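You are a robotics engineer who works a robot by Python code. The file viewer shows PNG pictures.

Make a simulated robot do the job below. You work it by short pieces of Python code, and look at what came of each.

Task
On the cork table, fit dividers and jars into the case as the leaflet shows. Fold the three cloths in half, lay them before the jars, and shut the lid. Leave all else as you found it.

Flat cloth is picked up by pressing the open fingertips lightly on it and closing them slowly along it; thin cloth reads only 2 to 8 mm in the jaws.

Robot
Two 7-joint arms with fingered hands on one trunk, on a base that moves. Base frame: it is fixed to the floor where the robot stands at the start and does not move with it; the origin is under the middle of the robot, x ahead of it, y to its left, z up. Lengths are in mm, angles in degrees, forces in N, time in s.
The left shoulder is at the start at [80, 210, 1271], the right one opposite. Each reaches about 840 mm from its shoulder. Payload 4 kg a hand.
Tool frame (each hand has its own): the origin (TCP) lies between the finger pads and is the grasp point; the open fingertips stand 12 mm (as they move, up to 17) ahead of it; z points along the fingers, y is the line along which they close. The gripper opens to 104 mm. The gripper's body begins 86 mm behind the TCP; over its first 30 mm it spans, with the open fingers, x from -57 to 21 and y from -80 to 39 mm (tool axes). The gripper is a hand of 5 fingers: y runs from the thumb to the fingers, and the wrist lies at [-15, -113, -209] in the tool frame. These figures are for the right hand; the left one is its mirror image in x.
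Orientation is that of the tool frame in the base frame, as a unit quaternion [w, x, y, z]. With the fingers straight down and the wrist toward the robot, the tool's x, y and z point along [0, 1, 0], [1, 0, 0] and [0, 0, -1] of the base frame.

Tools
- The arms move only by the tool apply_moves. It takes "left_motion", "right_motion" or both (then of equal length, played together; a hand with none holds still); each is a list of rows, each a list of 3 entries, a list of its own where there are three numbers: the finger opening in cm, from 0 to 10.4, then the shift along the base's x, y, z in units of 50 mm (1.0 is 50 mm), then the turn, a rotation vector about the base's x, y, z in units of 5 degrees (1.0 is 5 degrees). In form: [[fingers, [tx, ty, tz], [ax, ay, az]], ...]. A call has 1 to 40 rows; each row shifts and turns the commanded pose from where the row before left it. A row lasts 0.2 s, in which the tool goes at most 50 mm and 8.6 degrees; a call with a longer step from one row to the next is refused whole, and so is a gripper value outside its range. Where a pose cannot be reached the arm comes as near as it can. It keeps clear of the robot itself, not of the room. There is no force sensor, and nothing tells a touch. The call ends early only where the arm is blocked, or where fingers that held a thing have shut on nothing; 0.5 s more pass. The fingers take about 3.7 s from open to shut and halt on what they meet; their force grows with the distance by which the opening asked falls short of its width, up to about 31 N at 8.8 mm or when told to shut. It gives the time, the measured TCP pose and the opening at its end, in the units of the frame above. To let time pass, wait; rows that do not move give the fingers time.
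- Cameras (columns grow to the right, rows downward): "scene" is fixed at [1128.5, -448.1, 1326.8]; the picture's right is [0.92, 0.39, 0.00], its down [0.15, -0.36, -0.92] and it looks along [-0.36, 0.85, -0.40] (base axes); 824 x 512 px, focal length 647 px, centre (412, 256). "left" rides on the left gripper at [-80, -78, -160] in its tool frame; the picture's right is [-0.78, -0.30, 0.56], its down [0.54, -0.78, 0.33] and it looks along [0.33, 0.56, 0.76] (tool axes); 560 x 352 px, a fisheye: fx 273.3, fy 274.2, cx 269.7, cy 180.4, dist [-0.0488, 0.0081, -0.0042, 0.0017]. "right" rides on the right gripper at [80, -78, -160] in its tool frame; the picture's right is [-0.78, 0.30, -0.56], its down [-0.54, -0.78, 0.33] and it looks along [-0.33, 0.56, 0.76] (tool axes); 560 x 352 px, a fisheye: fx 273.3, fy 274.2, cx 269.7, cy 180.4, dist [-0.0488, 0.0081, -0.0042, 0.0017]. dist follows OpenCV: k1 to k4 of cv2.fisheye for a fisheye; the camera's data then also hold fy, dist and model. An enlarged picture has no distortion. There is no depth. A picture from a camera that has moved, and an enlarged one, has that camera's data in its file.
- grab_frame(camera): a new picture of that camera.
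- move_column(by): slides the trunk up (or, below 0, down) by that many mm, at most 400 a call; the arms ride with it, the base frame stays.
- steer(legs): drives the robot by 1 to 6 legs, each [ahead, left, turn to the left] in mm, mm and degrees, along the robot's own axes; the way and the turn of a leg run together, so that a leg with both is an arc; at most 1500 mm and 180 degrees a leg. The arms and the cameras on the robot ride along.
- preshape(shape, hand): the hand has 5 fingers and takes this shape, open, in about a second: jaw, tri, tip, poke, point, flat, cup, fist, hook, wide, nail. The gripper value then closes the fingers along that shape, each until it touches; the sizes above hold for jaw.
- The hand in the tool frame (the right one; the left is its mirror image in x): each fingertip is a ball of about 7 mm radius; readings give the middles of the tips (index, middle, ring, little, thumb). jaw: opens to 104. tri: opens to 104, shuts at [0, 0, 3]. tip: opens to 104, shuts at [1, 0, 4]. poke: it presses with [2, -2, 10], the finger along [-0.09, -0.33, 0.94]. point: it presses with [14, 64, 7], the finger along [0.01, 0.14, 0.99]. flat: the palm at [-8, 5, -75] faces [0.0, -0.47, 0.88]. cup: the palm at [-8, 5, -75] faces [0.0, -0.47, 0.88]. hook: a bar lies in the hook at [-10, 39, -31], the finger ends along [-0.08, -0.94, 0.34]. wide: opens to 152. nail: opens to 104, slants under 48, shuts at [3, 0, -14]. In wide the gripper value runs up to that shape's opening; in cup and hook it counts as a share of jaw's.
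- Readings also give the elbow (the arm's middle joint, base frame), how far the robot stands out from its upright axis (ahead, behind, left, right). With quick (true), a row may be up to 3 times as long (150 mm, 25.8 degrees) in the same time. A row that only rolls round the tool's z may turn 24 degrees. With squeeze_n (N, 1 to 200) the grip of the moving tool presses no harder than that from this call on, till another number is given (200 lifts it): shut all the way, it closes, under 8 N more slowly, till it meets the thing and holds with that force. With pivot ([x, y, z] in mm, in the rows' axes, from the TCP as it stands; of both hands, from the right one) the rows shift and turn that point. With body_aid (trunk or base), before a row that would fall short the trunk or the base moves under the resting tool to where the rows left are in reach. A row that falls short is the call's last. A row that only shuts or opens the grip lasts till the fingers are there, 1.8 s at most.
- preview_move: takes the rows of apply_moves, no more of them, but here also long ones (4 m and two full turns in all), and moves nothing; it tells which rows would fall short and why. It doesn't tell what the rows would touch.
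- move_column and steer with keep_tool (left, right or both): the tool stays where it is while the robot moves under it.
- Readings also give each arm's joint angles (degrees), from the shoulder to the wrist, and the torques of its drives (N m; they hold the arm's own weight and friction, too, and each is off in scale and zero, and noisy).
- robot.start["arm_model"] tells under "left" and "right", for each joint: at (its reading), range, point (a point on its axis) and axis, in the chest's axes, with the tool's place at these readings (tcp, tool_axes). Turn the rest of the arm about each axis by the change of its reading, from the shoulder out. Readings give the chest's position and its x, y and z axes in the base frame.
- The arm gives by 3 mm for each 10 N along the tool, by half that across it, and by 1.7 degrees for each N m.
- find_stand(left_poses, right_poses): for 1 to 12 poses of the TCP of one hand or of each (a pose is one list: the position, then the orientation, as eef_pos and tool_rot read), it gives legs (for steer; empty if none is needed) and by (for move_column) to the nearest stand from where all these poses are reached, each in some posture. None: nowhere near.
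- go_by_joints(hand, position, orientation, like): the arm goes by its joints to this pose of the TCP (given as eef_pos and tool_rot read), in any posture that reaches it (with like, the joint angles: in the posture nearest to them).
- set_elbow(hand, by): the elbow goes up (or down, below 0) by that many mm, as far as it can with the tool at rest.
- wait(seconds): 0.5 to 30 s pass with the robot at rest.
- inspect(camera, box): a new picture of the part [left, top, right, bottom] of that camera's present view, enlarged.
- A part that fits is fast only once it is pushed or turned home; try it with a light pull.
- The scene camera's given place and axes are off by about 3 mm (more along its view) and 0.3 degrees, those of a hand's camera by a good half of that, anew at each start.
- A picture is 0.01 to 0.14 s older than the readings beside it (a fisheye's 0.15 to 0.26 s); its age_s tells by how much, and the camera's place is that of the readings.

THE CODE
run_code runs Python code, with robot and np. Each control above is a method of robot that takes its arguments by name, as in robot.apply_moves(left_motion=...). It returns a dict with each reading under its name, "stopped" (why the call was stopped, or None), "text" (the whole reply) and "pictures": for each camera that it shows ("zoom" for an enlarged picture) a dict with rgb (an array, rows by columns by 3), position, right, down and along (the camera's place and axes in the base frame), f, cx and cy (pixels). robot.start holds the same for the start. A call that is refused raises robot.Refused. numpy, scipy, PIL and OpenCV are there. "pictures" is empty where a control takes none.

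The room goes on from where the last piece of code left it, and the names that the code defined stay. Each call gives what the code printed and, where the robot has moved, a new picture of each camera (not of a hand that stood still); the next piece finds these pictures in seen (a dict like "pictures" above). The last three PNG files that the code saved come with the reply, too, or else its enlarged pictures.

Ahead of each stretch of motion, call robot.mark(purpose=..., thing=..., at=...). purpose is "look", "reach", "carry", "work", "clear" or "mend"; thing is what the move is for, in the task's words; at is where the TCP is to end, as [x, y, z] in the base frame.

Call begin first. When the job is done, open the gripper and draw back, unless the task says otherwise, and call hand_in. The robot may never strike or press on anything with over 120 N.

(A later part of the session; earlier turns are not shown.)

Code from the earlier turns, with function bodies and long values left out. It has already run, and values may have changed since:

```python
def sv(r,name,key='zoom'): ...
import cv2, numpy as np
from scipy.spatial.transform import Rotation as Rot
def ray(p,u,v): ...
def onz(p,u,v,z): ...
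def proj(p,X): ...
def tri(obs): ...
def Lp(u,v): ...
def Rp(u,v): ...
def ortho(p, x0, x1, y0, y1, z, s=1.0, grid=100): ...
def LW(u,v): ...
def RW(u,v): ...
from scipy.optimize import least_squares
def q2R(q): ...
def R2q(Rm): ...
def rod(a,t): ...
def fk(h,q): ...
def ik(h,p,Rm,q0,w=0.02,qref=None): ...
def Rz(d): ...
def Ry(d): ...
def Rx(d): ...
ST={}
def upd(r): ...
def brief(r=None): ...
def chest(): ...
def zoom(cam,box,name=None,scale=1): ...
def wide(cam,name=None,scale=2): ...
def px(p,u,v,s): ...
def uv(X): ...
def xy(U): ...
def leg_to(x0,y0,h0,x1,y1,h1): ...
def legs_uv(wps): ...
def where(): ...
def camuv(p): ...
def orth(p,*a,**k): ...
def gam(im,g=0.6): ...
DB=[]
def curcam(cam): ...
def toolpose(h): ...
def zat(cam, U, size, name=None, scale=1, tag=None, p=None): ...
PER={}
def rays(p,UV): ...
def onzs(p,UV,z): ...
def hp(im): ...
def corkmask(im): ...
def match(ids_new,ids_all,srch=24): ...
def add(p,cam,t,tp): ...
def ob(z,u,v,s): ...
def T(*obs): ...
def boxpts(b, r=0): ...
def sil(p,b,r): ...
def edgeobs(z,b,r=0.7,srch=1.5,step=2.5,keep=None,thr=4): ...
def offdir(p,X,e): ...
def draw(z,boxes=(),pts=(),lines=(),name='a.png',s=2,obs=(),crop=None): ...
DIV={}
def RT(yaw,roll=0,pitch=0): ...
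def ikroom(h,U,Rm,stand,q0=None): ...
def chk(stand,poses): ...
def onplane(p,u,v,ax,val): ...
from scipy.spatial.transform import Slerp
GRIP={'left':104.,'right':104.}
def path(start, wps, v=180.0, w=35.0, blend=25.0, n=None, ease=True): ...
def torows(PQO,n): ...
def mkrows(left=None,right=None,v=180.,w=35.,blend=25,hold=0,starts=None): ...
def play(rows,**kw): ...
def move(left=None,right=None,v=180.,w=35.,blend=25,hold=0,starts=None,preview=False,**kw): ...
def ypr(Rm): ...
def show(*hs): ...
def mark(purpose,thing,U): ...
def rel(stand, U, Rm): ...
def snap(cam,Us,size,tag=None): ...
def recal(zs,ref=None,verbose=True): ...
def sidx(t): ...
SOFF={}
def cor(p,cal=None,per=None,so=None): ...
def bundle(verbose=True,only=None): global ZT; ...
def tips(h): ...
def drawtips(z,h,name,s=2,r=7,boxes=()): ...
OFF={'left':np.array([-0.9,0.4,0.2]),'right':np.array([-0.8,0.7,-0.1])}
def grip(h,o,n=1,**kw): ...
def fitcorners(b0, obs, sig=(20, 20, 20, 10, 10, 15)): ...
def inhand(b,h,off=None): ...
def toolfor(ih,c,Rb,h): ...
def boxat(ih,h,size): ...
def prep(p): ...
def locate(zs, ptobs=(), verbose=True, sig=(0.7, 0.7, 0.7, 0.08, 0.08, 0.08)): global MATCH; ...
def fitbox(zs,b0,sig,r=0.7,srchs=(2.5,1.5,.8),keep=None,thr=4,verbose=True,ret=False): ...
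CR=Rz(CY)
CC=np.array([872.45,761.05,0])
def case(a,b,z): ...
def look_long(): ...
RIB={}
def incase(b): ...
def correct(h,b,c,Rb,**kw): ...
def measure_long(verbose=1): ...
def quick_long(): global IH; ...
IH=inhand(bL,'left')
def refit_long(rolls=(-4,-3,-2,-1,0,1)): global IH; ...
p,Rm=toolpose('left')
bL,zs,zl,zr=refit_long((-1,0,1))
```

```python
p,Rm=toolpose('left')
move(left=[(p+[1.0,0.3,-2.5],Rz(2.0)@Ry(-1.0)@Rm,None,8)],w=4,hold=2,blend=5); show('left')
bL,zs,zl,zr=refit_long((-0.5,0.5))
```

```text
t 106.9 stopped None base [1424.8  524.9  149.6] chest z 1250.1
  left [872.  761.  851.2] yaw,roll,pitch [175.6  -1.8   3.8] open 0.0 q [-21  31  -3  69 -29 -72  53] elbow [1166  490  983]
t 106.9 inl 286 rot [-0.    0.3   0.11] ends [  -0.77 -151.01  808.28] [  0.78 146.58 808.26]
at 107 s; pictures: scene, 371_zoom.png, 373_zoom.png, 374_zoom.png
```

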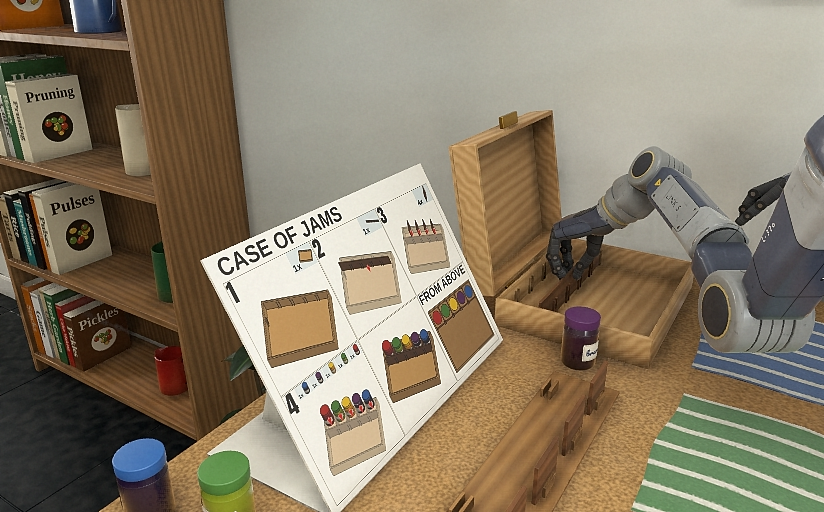

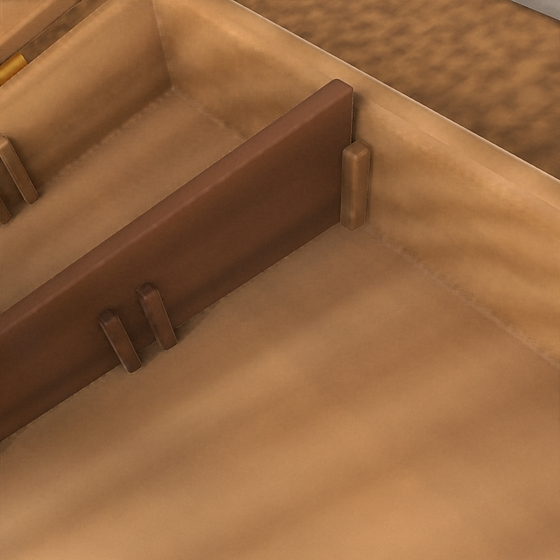

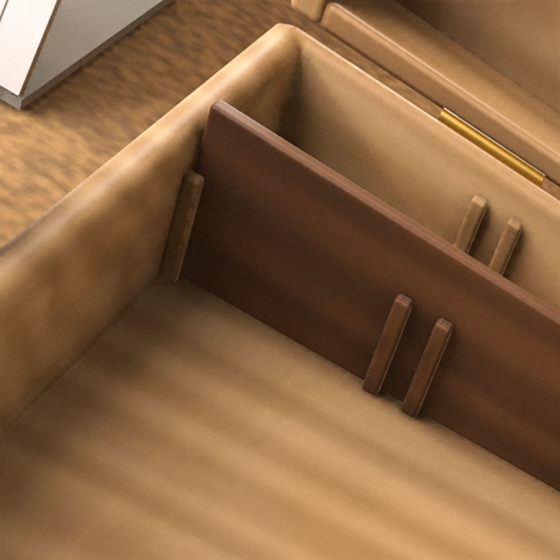

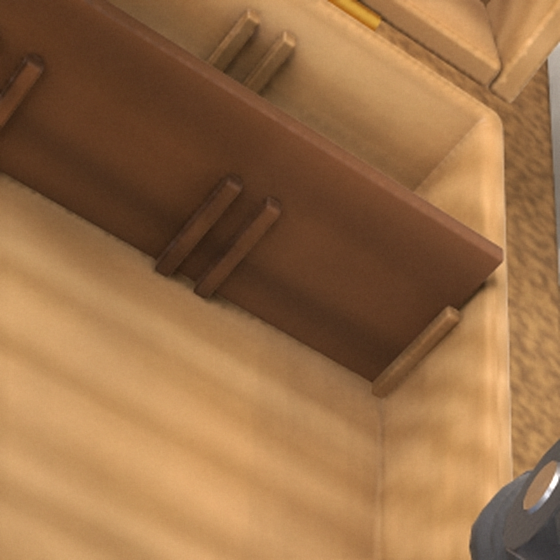

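```python
p,Rm=toolpose('left')
mark('clear','long divider',p+[0,0,70])
rows,op=mkrows(left=[(p+[0,0,2.5],None,26,3)],blend=5); play(rows); GRIP.update(op); grip('left',26); show('left')
g4=DIV['s4'][:3]*[1,1,0]+[0,8,925]
mark('reach','short divider',g4)
p,Rm=toolpose('left')
move(left=[(p+[0,0,30],None,None,80),(p+[25,-20,80],None,None),(g4,RT(180.4,6),None)],v=200)
upd(robot.preshape(shape='tri',hand='left')); GRIP['left']=104.; show('left'); print(ST['left_fingertips'])
z1=zat('scene',g4+[0,0,30],260,'a.png',1.5)
zs=snap('scene',[case(0,-130,840),case(0,130,840)],160); zr=snap('right',[case(0,-115,835),case(0,115,835),case(0,0,835)],110); locate(snap('right',[(1080,680,801),(1060,560,801),(900,560,801)],150))
bL,O,e=fitbox(zs+zr,np.r_[case(0,0,833.4),0,0,0.2,DIV['L'][6:]],[1,1,1,1,2,1,0,0,0],srchs=(1.2,.8),ret=True,verbose=2); c,Rb=incase(bL); print('ends',c+Rb@[0,-148.8,-25],c+Rb@[0,148.8,-25])
draw(zr[1],[bL],RIB.values(),name='b.png',obs=O);
```

```text
t 109.8 stopped None base [1424.8  525.   149.6] chest z 1250.0
  left [872.9 760.2 849.5] yaw,roll,pitch [176.   -1.7   3.5] open 23.5 q [-22  31  -3  69 -29 -73  54] elbow [1167  490  982]
t 114.2 stopped None base [1424.8  525.   149.6] chest z 1250.0
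  left [1010.1  486.5  925. ] yaw,roll,pitch [180.2   6.   -0. ] open 94.1 q [-14 -11   3 133 -27 -95  31] elbow [1306  332  959]
[[-9.3, 58.0, 2.9], [9.3, 59.5, 3.4], [25.2, -7.4, -51.8], [36.3, -8.6, -57.4], [0.0, -58.5, 1.5]]
locate ('right', 114.2) n 392 [-0.63, 0.69, -0.07, -0.04, 0.03, 0.03]
fit [872.19, 761.87, 833.13, -0.05, 0.54, 0.5]  n 396 mad 0.08
{('right', np.int32(1), np.int32(3)): (137, 0.19), ('right', np.int32(1), np.int32(5)): (1, 0.91), ('right', np.int32(3), np.int32(7)): (1, -0.41), ('right', np.int32(4), np.int32(5)): (20, -0.06), ('right', np.int32(4), np.int32(6)): (139, 0.04), ('right', np.int32(6), np.int32(7)): (18, -0.02), ('scene', np.int32(0), np.int32(1)): (5, 0.1), ('scene', np.int32(1), np.int32(3)): (53, -0.11), ('scene', np.int32(3), np.int32(7)): (1, 0.26), ('scene', np.int32(4), np.int32(6)): (17, -0.18), ('scene', np.int32(6), np.int32(7)): (4, -0.05)}
ends [  -0.25 -147.99  808.24] [ -0.73 149.61 808.01]
at 116 s; pictures: scene, left, a.png, b.png
```

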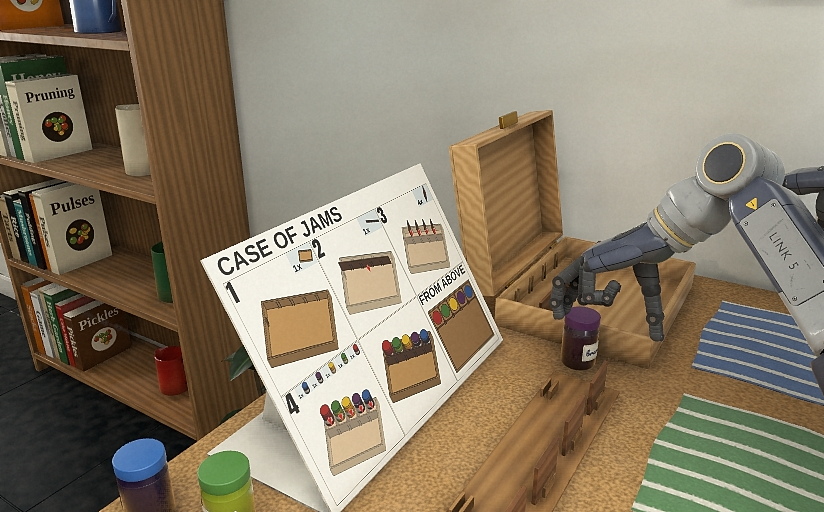

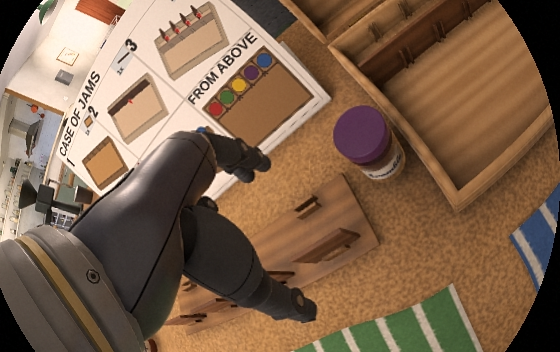

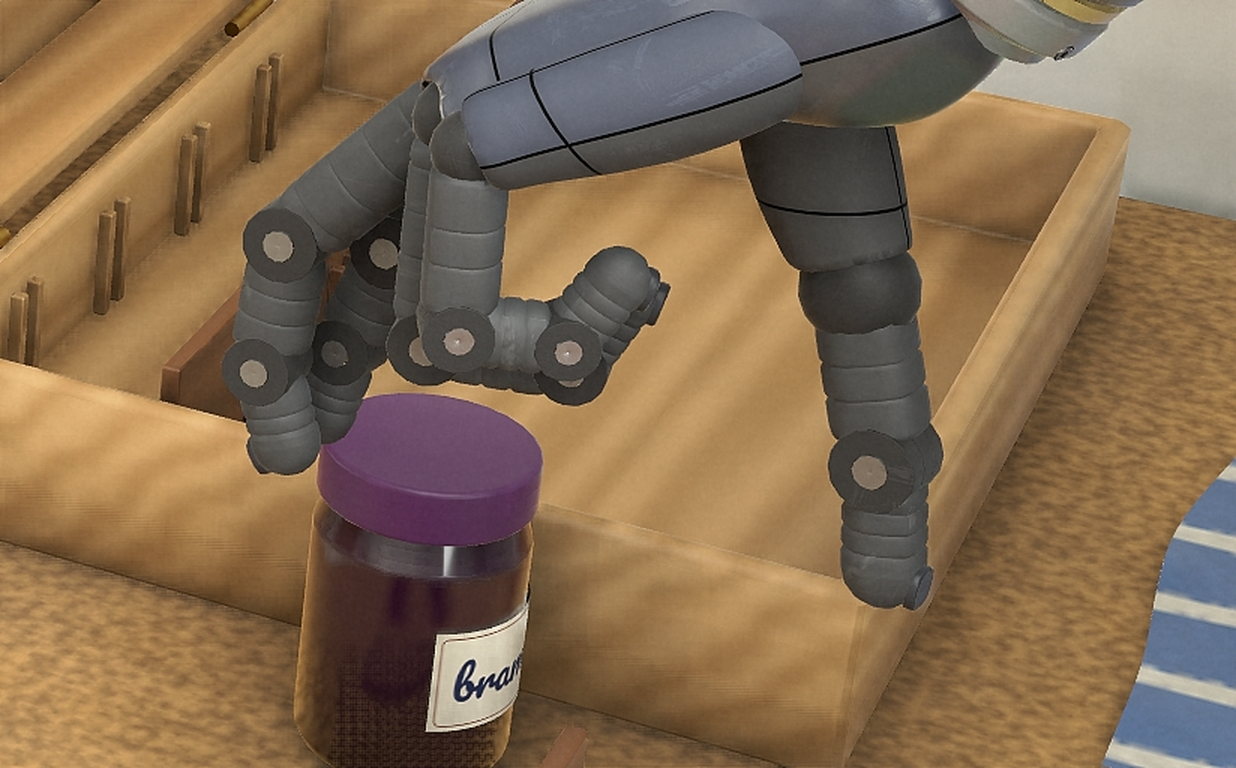

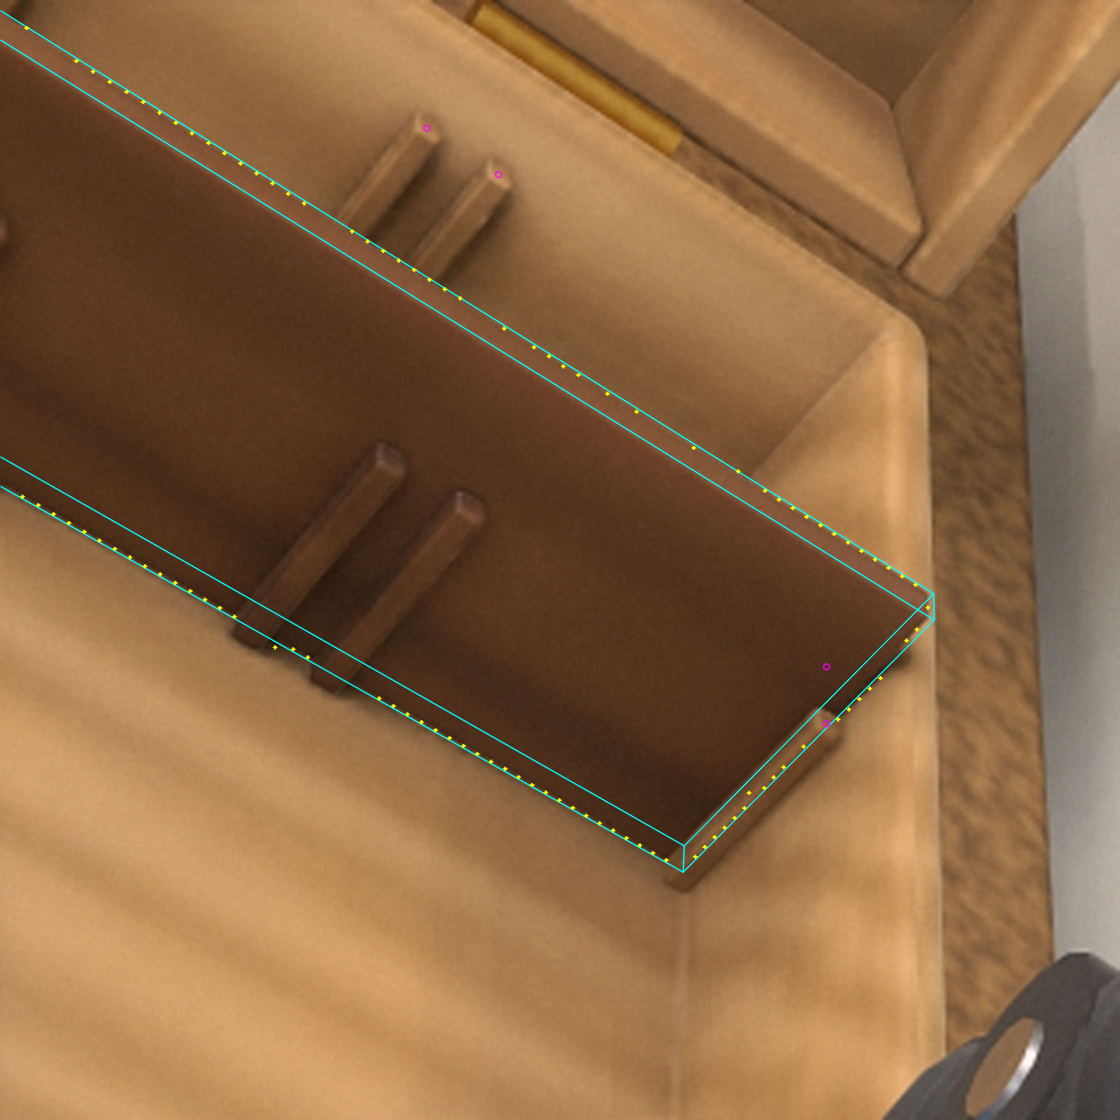

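```python
def pick_short(n,first=False):
    d=DIV[n]; g=np.array([d[0],d[1],848.5])-OFF['left']; Rg=RT(180.4,5)
    mark('reach','short divider',g)
    if first: move(left=[(g+[0,0,28],Rg,26,40),(g,None,20,60)],hold=1)
    show('left'); err=toolpose('left')[0]-g; print('err',err)
    if np.abs(err).max()>2.5: return False
    grip('left',0,2); print(ST['left_fingertips'])
    mark('carry','short divider',case(-33,0,890))
    p,Rm=toolpose('left')
    move(left=[(p+[0,0,18],None,None,50),(p+[0,0,85],None,None,140)],hold=3); show('left')
    b0=d.copy(); b0[:3]+=toolpose('left')[0]-p
    return b0
def fitmulti(zz,b0,tries,sig=(3,3,3,4,4,4,0,0,0),keep=None):
    best=None
    for t in tries:
        b1=b0.copy(); Rb=Rot.from_rotvec(np.radians(b0[3:6])); dR=Rot.from_rotvec(np.radians(t)); top=b0[:3]+[0,0,14]
        b1[:3]=top+dR.apply(b0[:3]-top); b1[3:6]=np.degrees((dR*Rb).as_rotvec())
        try: b,O,e=fitbox(zz,b1,sig,verbose=0,ret=True,keep=keep)
        except Exception as ex: continue
        s=np.sum(np.abs(e)<0.15)
        if best is None or s>best[0]: best=(s,b,O,e)
    print('fit',best[1][:6].round(2),'inl',best[0],'of',len(best[2])); return best[1:]
TR=[(0,0,0),(0,5,0),(0,-5,0),(4,0,0),(-4,0,0),(0,0,5),(0,0,-5)]
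b0=pick_short('s4',True)
zs=snap('scene',[b0[:3]],130); zl=snap('left',[b0[:3]],100)
b,O,e=fitmulti(zs+zl,b0,TR)
draw(zs[0],[b],name='a.png',s=1.5,obs=O); draw(zl[0],[b],name='b.png',obs=O);
```

```text
t 118.7 stopped None base [1424.8  525.   149.6] chest z 1250.0
  left [1010.5  476.7  849.1] yaw,roll,pitch [180.5   4.6   0.2] open 19.5 q [-12 -22   4 124 -26 -75  39] elbow [1349  295  979]
err [-0.26 -0.31  0.8 ]
[[-9.1, 5.3, 3.6], [8.5, 5.4, 3.2], [24.0, -7.0, -62.1], [36.0, -7.6, -66.5], [-0.6, -7.0, 2.2]]
t 122.4 stopped None base [1424.8  525.   149.6] chest z 1250.0
  left [1010.7  477.3  933.6] yaw,roll,pitch [180.4   5.   -0.1] open 1.1 q [-12 -11   4 135 -25 -96  28] elbow [1310  332  960]
fit [1010.82  477.89  916.57   -0.73   -3.25    1.23] inl 149 of 163
at 122 s; pictures: scene, left, a.png, b.png
```

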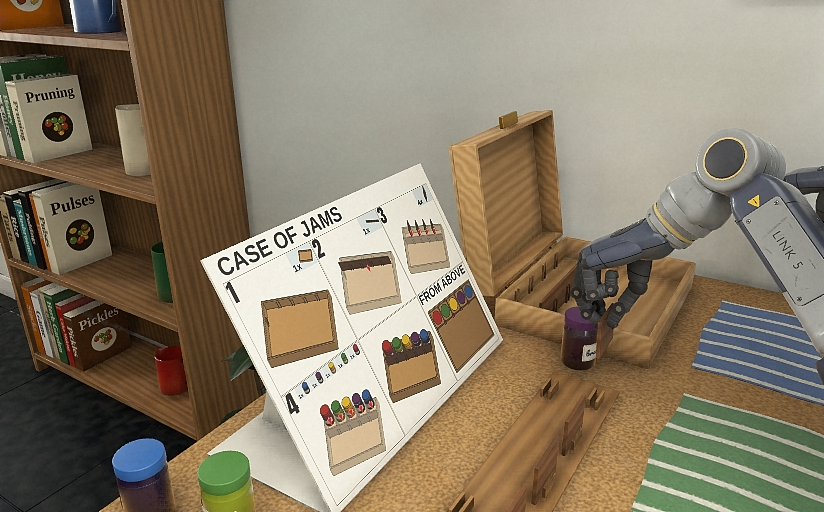

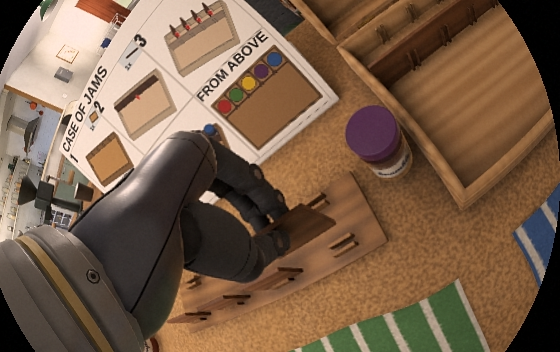

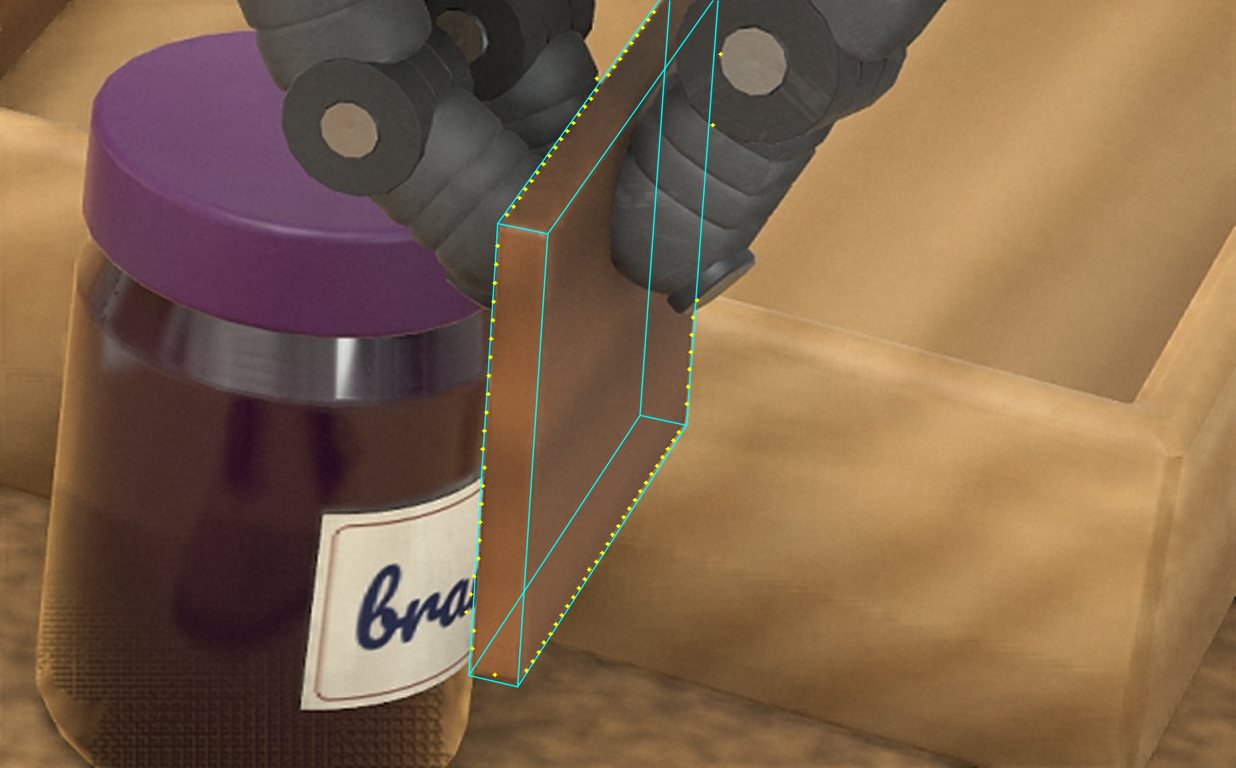

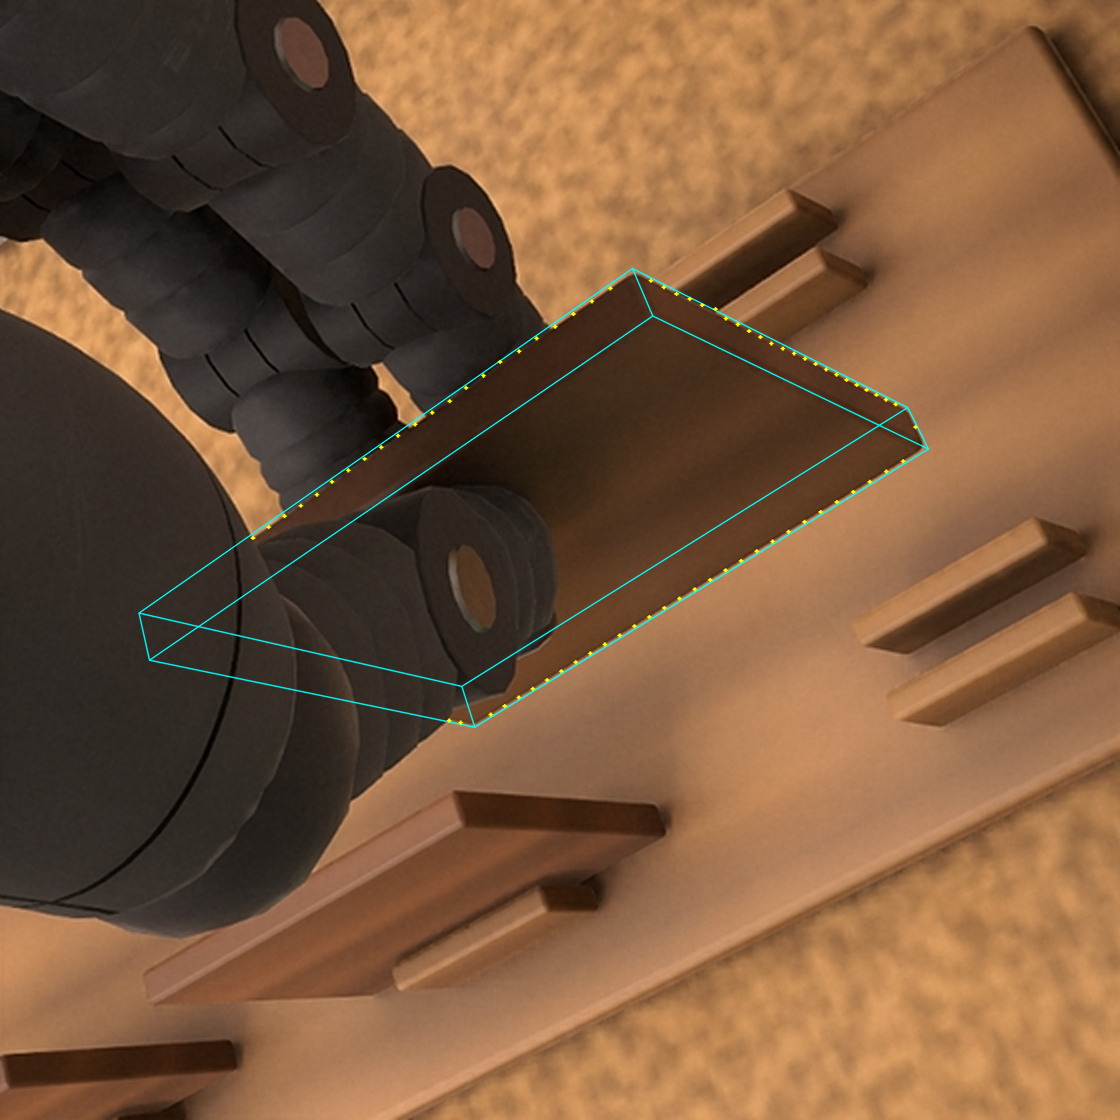

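```python
SZ=DIV['s4'][6:].copy(); RS=CR@Rz(-90)
def slotb(k): return (k-1.5)*60.8-0.15+0.35
def carry_short(b,k,a=-34.0):
    global IH
    IH=inhand(b,'left')
    tp,tR=toolfor(IH,case(a,slotb(k),858.2+3+25),RS,'left'); p,Rm=toolpose('left')
    mid=Slerp([0,1],Rot.from_matrix([Rm,tR]))(0.55).as_matrix()
    pm=p*0.42+tp*0.58; pm[2]=948; pm[0]+=15
    wp=[(pm,mid,None),(tp+[4,-3,32],tR,None),(tp,None,None,45)]
    mark('carry','short divider',tp)
    r=robot.preview_move(**mkrows(left=wp,v=190,w=38)[0]); print(r['text'][:120])
    if 'every row' not in r['text']: print(r['text']); return
    move(left=wp,v=190,w=38,hold=4); show('left'); print(toolpose('left')[0]-tp)
def meas_short(k,tries=((0,0,0),),pics=True):
    global IH,zs,zl,zr
    b0=boxat(IH,'left',SZ); c=b0[:3]
    zs=snap('scene',[c+[0,0,-10]],130); zr=snap('right',[c+[0,0,-10]],100); zl=snap('left',[c+[0,0,-15]],100)
    PER[('right',ST['clock'])]=PER[('right',114.2)].copy()
    b,O,e=fitmulti(zs+zr,b0,tries,sig=(2,2,2,2,2,2,0,0,0))
    c,Rb=incase(b); c=c-[0,slotb(k),0]
    print('t',ST['clock'],'back foot',c+Rb@[0,-30,-25],'front foot',c+Rb@[0,30,-25],'lean',np.degrees(Rot.from_matrix(Rb@Rz(90)).as_rotvec()))
    IH=inhand(b,'left')
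    if pics: draw(zs[0],[b],RIB.values(),name='a.png',s=1.5,obs=O); draw(zr[0],[b],RIB.values(),name='b.png',obs=O); draw(zl[0],[b],RIB.values(),name='c.png')
    return b
carry_short(b,3)
b=meas_short(3,TR[:5])
```

```text
every row is in reach
left fingertips at the last pose, as now bent (base frame): [[983.0, 697.0, 901.0], [965.0, 701.0,
t 127.5 stopped None base [1424.8  525.   149.6] chest z 1250.0
  left [838.3 851.1 903.5] yaw,roll,pitch [89.6  4.1  3.5] open 0.0 q [-10  56   1  38  30 -67 -58] elbow [1070  536 1065]
[ 0.09 -0.77  0.24]
fit [837.47 851.29 886.5   -1.43   0.67 -90.3 ] inl 139 of 153
t 127.5 back foot [-64.91  -0.74 862.2 ] front foot [ -4.93  -1.5  860.8 ] lean [-0.48  1.34 -0.72]
at 127 s; pictures: scene, left, a.png, b.png, c.png
```

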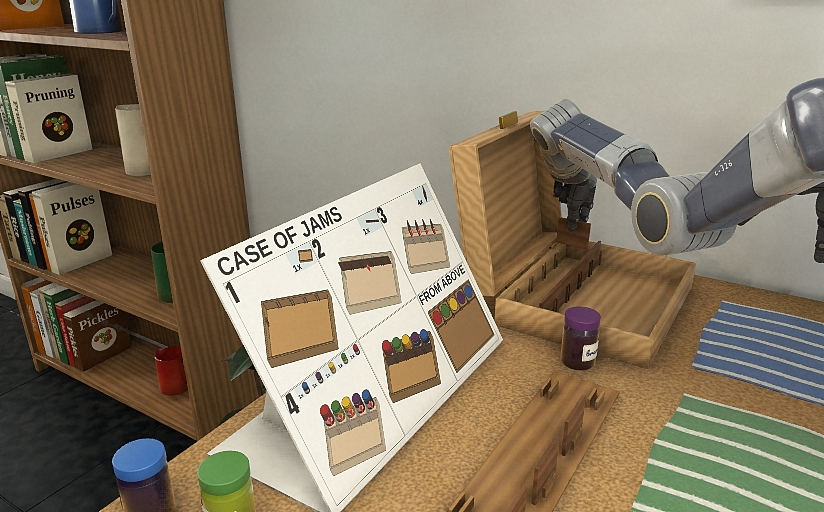

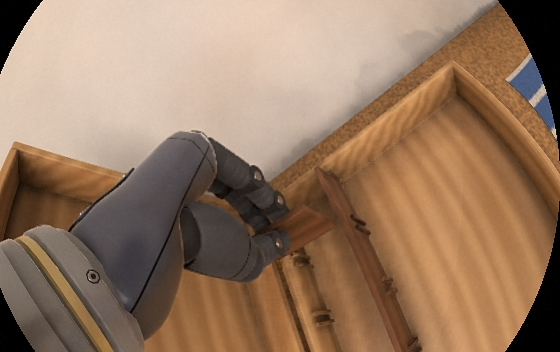

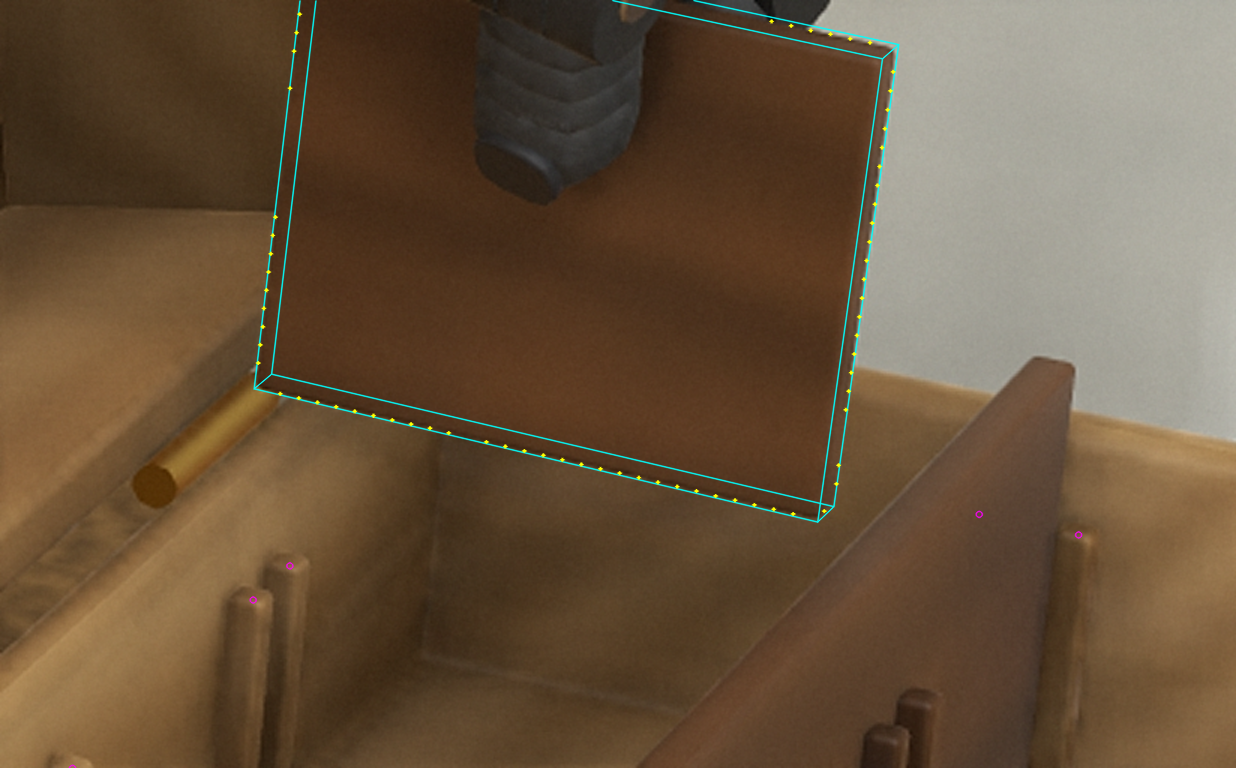

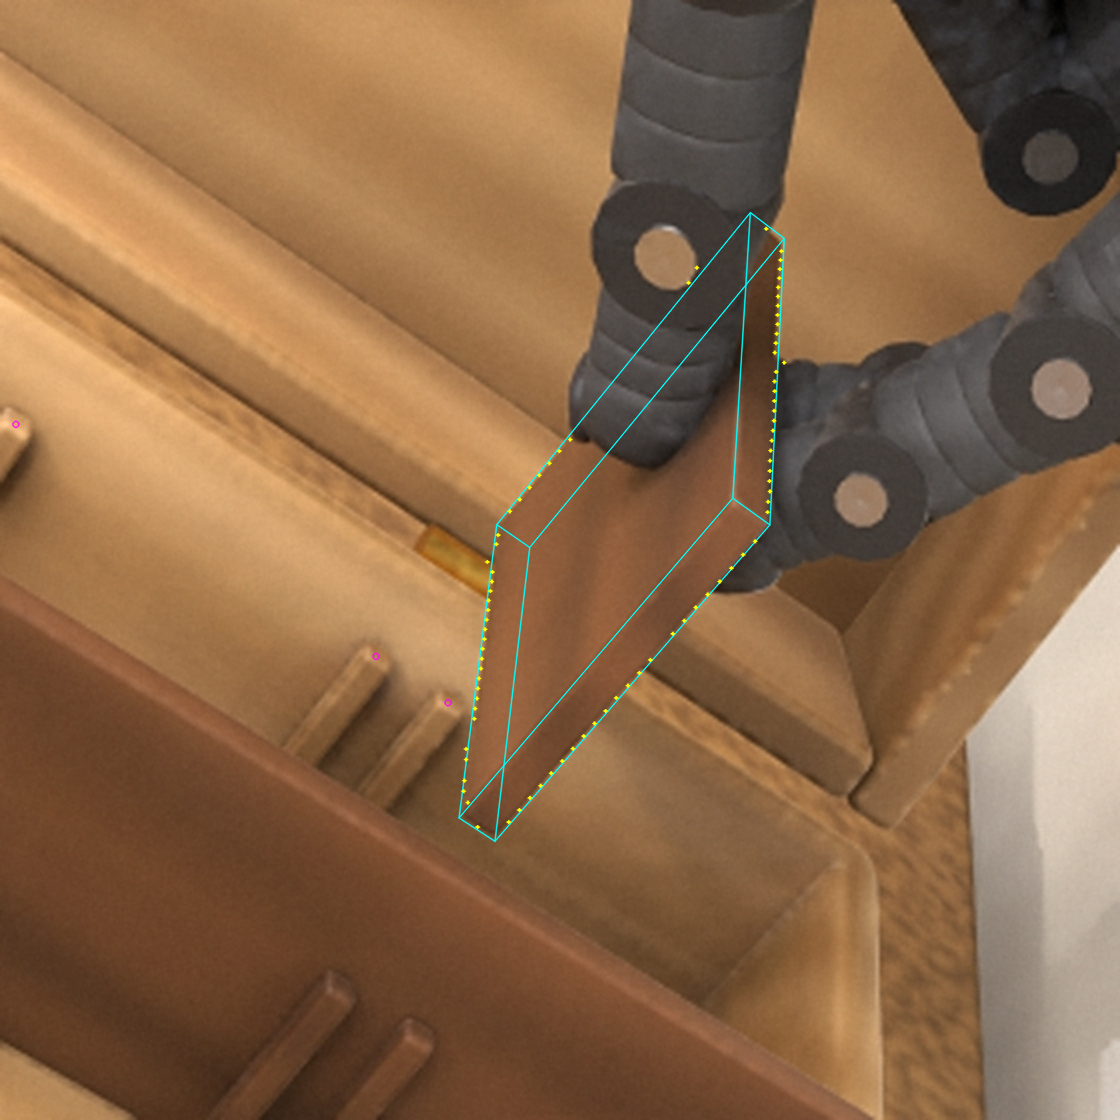

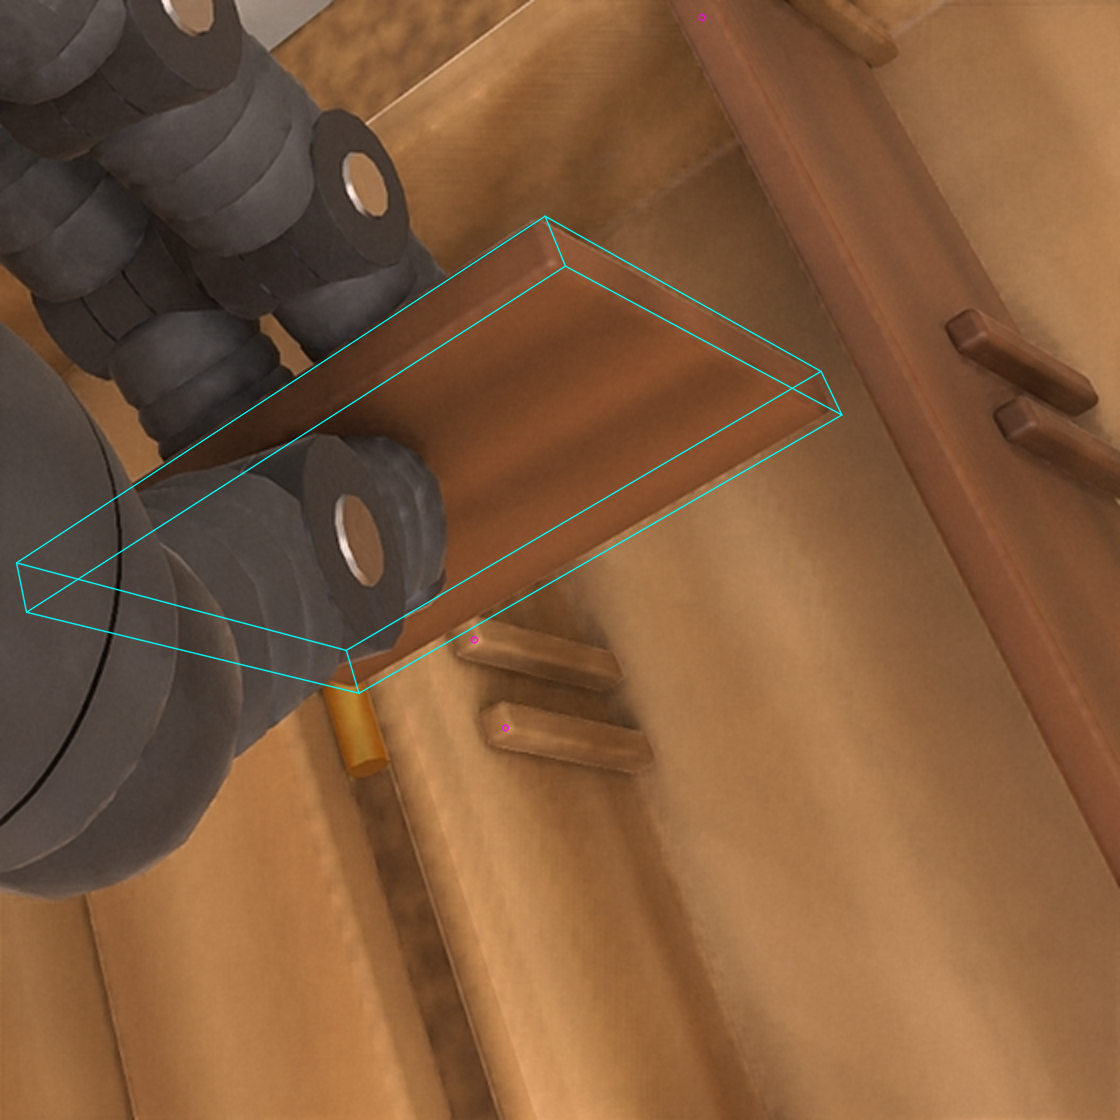

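```python
def short_in(b,k,z1=856.3,z2=853.3,z3=843.5,a=-33.1,db=0.05,yaw=0.7):
    c,Rb=incase(b); Rt=Rz(yaw)@RS
    a0=min(c[0],-34.0)
    w=[(*correct('left',b,case(a0,slotb(k)+db,z1+25),Rt),None,14),(*correct('left',b,case(a,slotb(k)+db,z2+25),Rt),None,9),(*correct('left',b,case(a,slotb(k)+db,z3+25),Rt),None,18)]
    move(left=w,w=5,hold=3,blend=5); print('tool err',toolpose('left')[0]-w[-1][0])
mark('work','short divider',case(-33,slotb(3),850))
short_in(b,3)
b=meas_short(3,TR[:5])
```

```text
tool err [-0.46  0.44  0.18]
fit [838.73 851.7  869.06   0.95  -1.23 -90.76] inl 113 of 127
t 129.6 back foot [-62.46   0.01 843.34] front foot [ -2.49  -1.21 844.79] lean [-0.18 -1.38 -1.17]
at 130 s; pictures: scene, left, a.png, b.png, c.png
```

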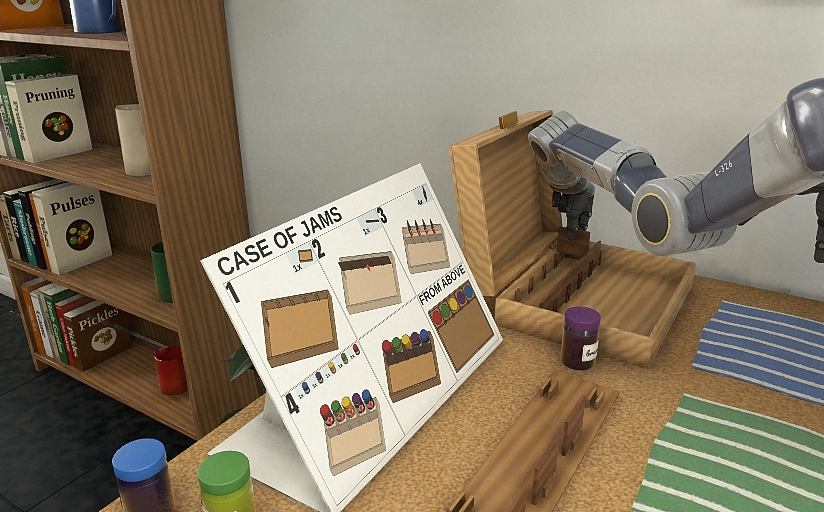

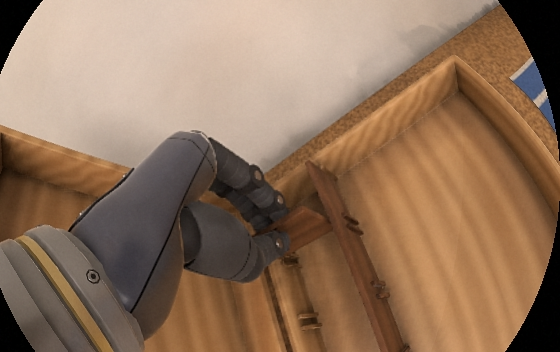

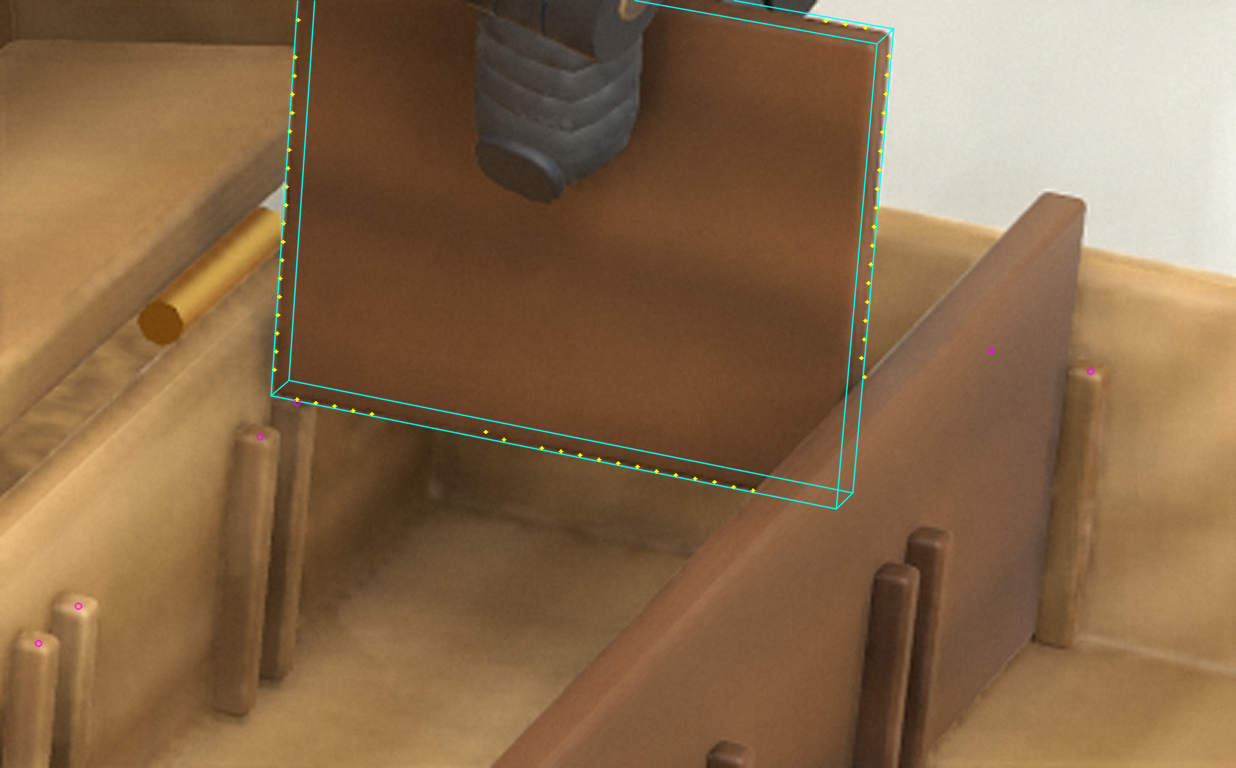

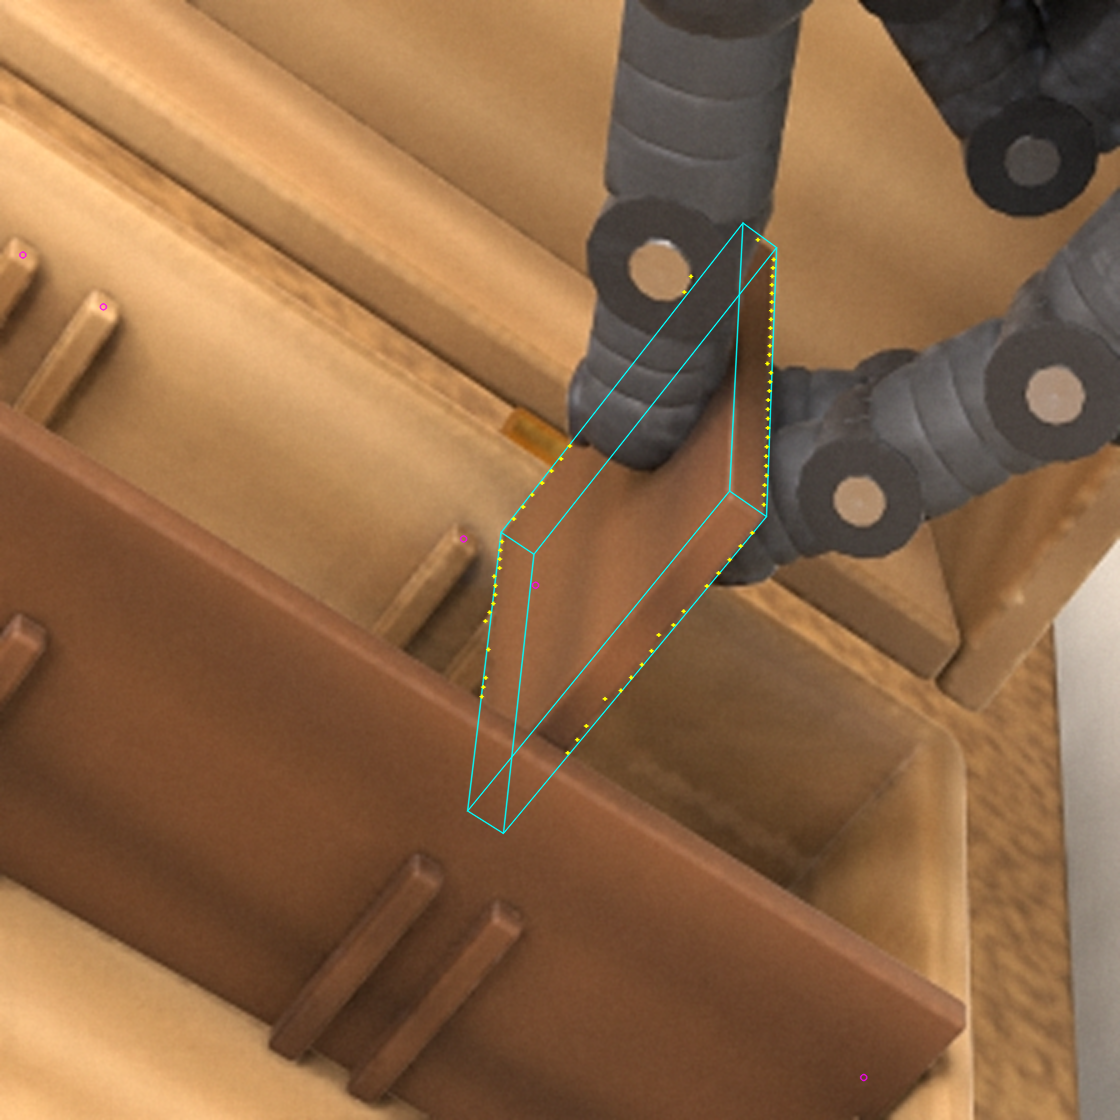

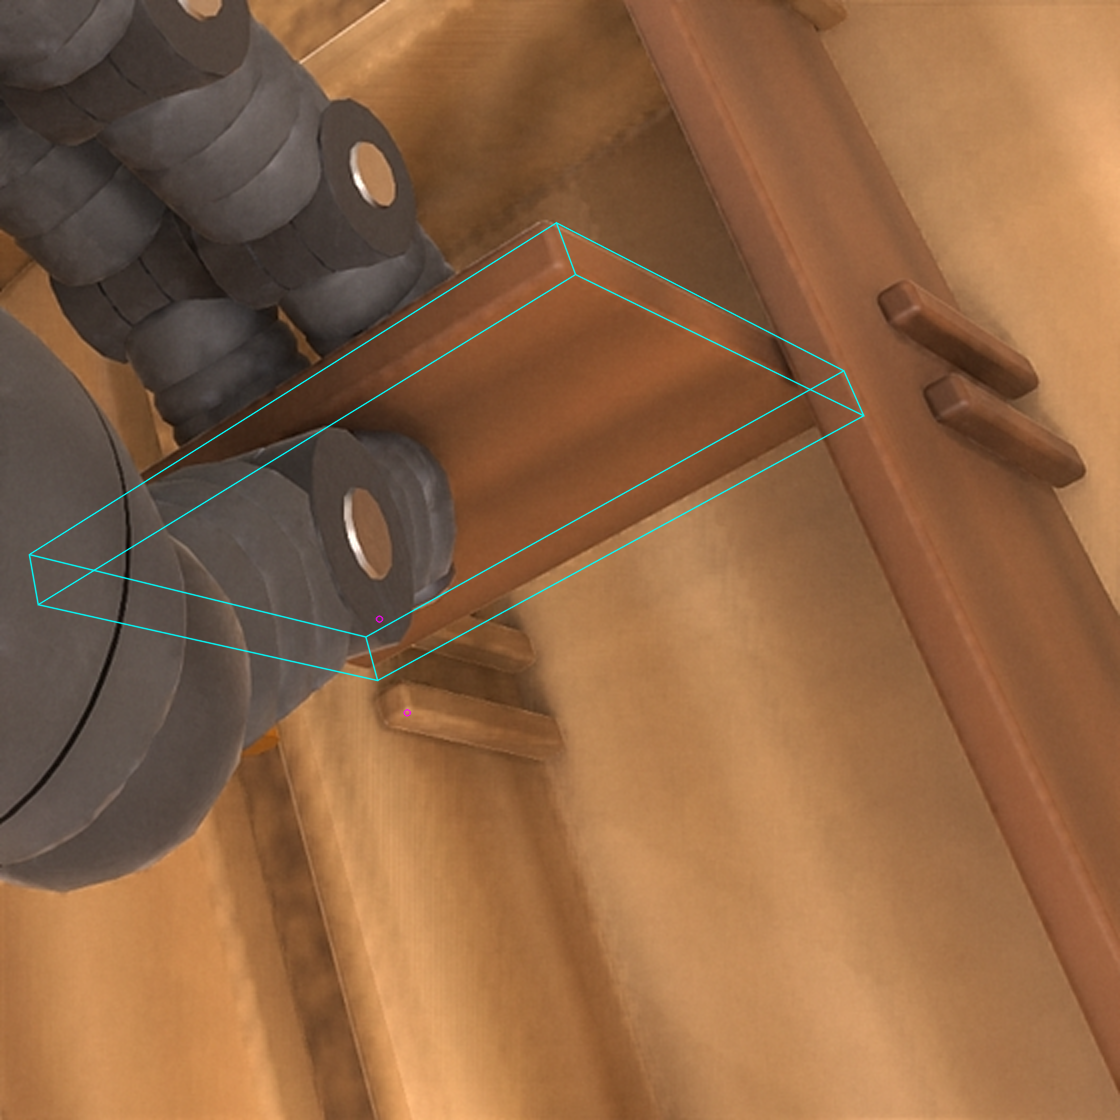

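```python
def jointfit(zz,b0,key,sig=(2,2,2,2,2,2),csig=(1.2,1.2,1.2,.12,.12,.12),srchs=(2,1.2,.7),r=0.7,e0=None):
    b=np.array(b0,float); sig=np.array(sig,float); csig=np.array(csig)
    e0=np.r_[OFF[key[0]]-SOFF.get(sidx(key[1]),np.zeros(6))[:3],0,0,0] if e0 is None else e0
    PER[key]=e0.copy(); own=[z for z in zz if z['cam']==key[0]]
    # start: let the own camera's shift take up the difference
    bo=fitbox(own,b,[1.5,1.5,.3,2,2,2,0,0,0],verbose=0); PER[key][:3]+=b[:3]-bo[:3]; b[3:6]=(b[3:6]+bo[3:6])/2
    for sr in srchs:
        O=[o for z in zz for o in edgeobs(z,b,r,sr,step=2)]; ID=np.array([o[0] for o in O]); UV=np.array([o[3] for o in O]); I=np.array([o[1] for o in O]); J=np.array([o[2] for o in O])
        ks=[(DB[o[0]]['cam'],min(o[1:3]),max(o[1:3])) for o in O]; cnt={k:ks.count(k) for k in set(ks)}
        wt=np.array([min(1,20/cnt[k]) for k in ks])**.5; sc_=0.15 if sr<1 else 0.4
        def res(x):
            bb=np.r_[x[:6],b[6:]]; PER[key]=x[6:].copy(); D=np.zeros((len(O),3)); Pc=D.copy()
            for z in zz:
                m=ID==z['id']
                if m.any(): C=cor(z); D[m]=rays(C,UV[m]); Pc[m]=C['position']
            P=boxpts(bb,r); N=np.cross(P[I]-Pc,P[J]-P[I]); N/=np.linalg.norm(N,axis=1)[:,None]; N*=np.sign(np.einsum('ij,ij->i',N,P[I]-bb[:3]))[:,None]
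            e=(P[J]-P[I]); e/=np.linalg.norm(e,axis=1)[:,None]; w=P[I]-Pc; de=np.einsum('ij,ij->i',D,e)
            return np.einsum('ij,ij->i',N,D)*(np.einsum('ij,ij->i',w,D)-de*np.einsum('ij,ij->i',w,e))/(1-de**2)-r
        def f(x):
            e=res(x)/sc_; return np.concatenate([wt*np.sign(e)*np.sqrt(np.log1p(e*e)),(x[:6]-np.array(b0)[:6])/sig,(x[6:]-e0)/csig])
        s=least_squares(f,np.r_[b[:6],PER[key]]); b[:6]=s.x[:6]; e=res(s.x)
    print('joint inl',int(np.sum(np.abs(e)<.15)),'of',len(O),'cam',PER[key].round(2))
    return b,O,e
def meas_short(k,tries=((0,0,0),),pics=True):
    global IH,zs,zl,zr
    b0=boxat(IH,'left',SZ); c=b0[:3]
    zs=snap('scene',[c+[0,0,-6]],140); zr=snap('right',[c+[0,0,-10]],100); zl=snap('left',[c+[0,0,-15]],100)
    PER[('right',ST['clock'])]=PER[('right',114.2)].copy()
    b,O,e=fitmulti(zs+zr,b0,tries,sig=(2,2,2,2,2,2,0,0,0))
    b,O,e=jointfit(zs+zr+zl,b,('left',ST['clock']))
    c,Rb=incase(b); c=c-[0,slotb(k),0]
    print('t',ST['clock'],'back foot',c+Rb@[0,-30,-25],'front foot',c+Rb@[0,30,-25],'lean',np.degrees(Rot.from_matrix(Rb@Rz(90)).as_rotvec()))
    IH=inhand(b,'left')
    if pics: draw(zs[0],[b],RIB.values(),name='a.png',s=1.5,obs=O); draw(zr[0],[b],RIB.values(),name='b.png',obs=O); draw(zl[0],[b],RIB.values(),name='c.png',obs=O)
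    return b
b=meas_short(3,TR[:3])
# where the long divider's ribs are now (front face ribs mirror the back ones)
for o in (ob(zr[0],420,870,2),ob(zr[0],503,916,2)): print(CR.T@(onz(cor(DB[o[0]]),o[1],o[2],840.2)-CC)-[0,slotb(3),0])
for o in (ob(zl[0],897,300,2),ob(zl[0],945,395,2),ob(zl[0],400,705,2)): print(CR.T@(onz(cor(DB[o[0]]),o[1],o[2],840.2)-CC)-[0,slotb(3),0])
```

```text
fit [838.83 851.67 869.06   0.92  -1.21 -90.75] inl 125 of 147
joint inl 184 of 213 cam [ 0.8  -1.29 -0.07 -0.02 -0.05  0.06]
t 129.6 back foot [-62.38  -0.01 843.38] front foot [ -2.41  -1.24 844.76] lean [-0.18 -1.32 -1.18]
[  5.69  -6.22 840.2 ]
[  5.07   4.84 840.2 ]
[  5.42   4.82 840.2 ]
[  5.47  -5.9  840.2 ]
[-61.57  -6.93 840.2 ]
at 130 s; pictures: a.png, b.png, c.png
```

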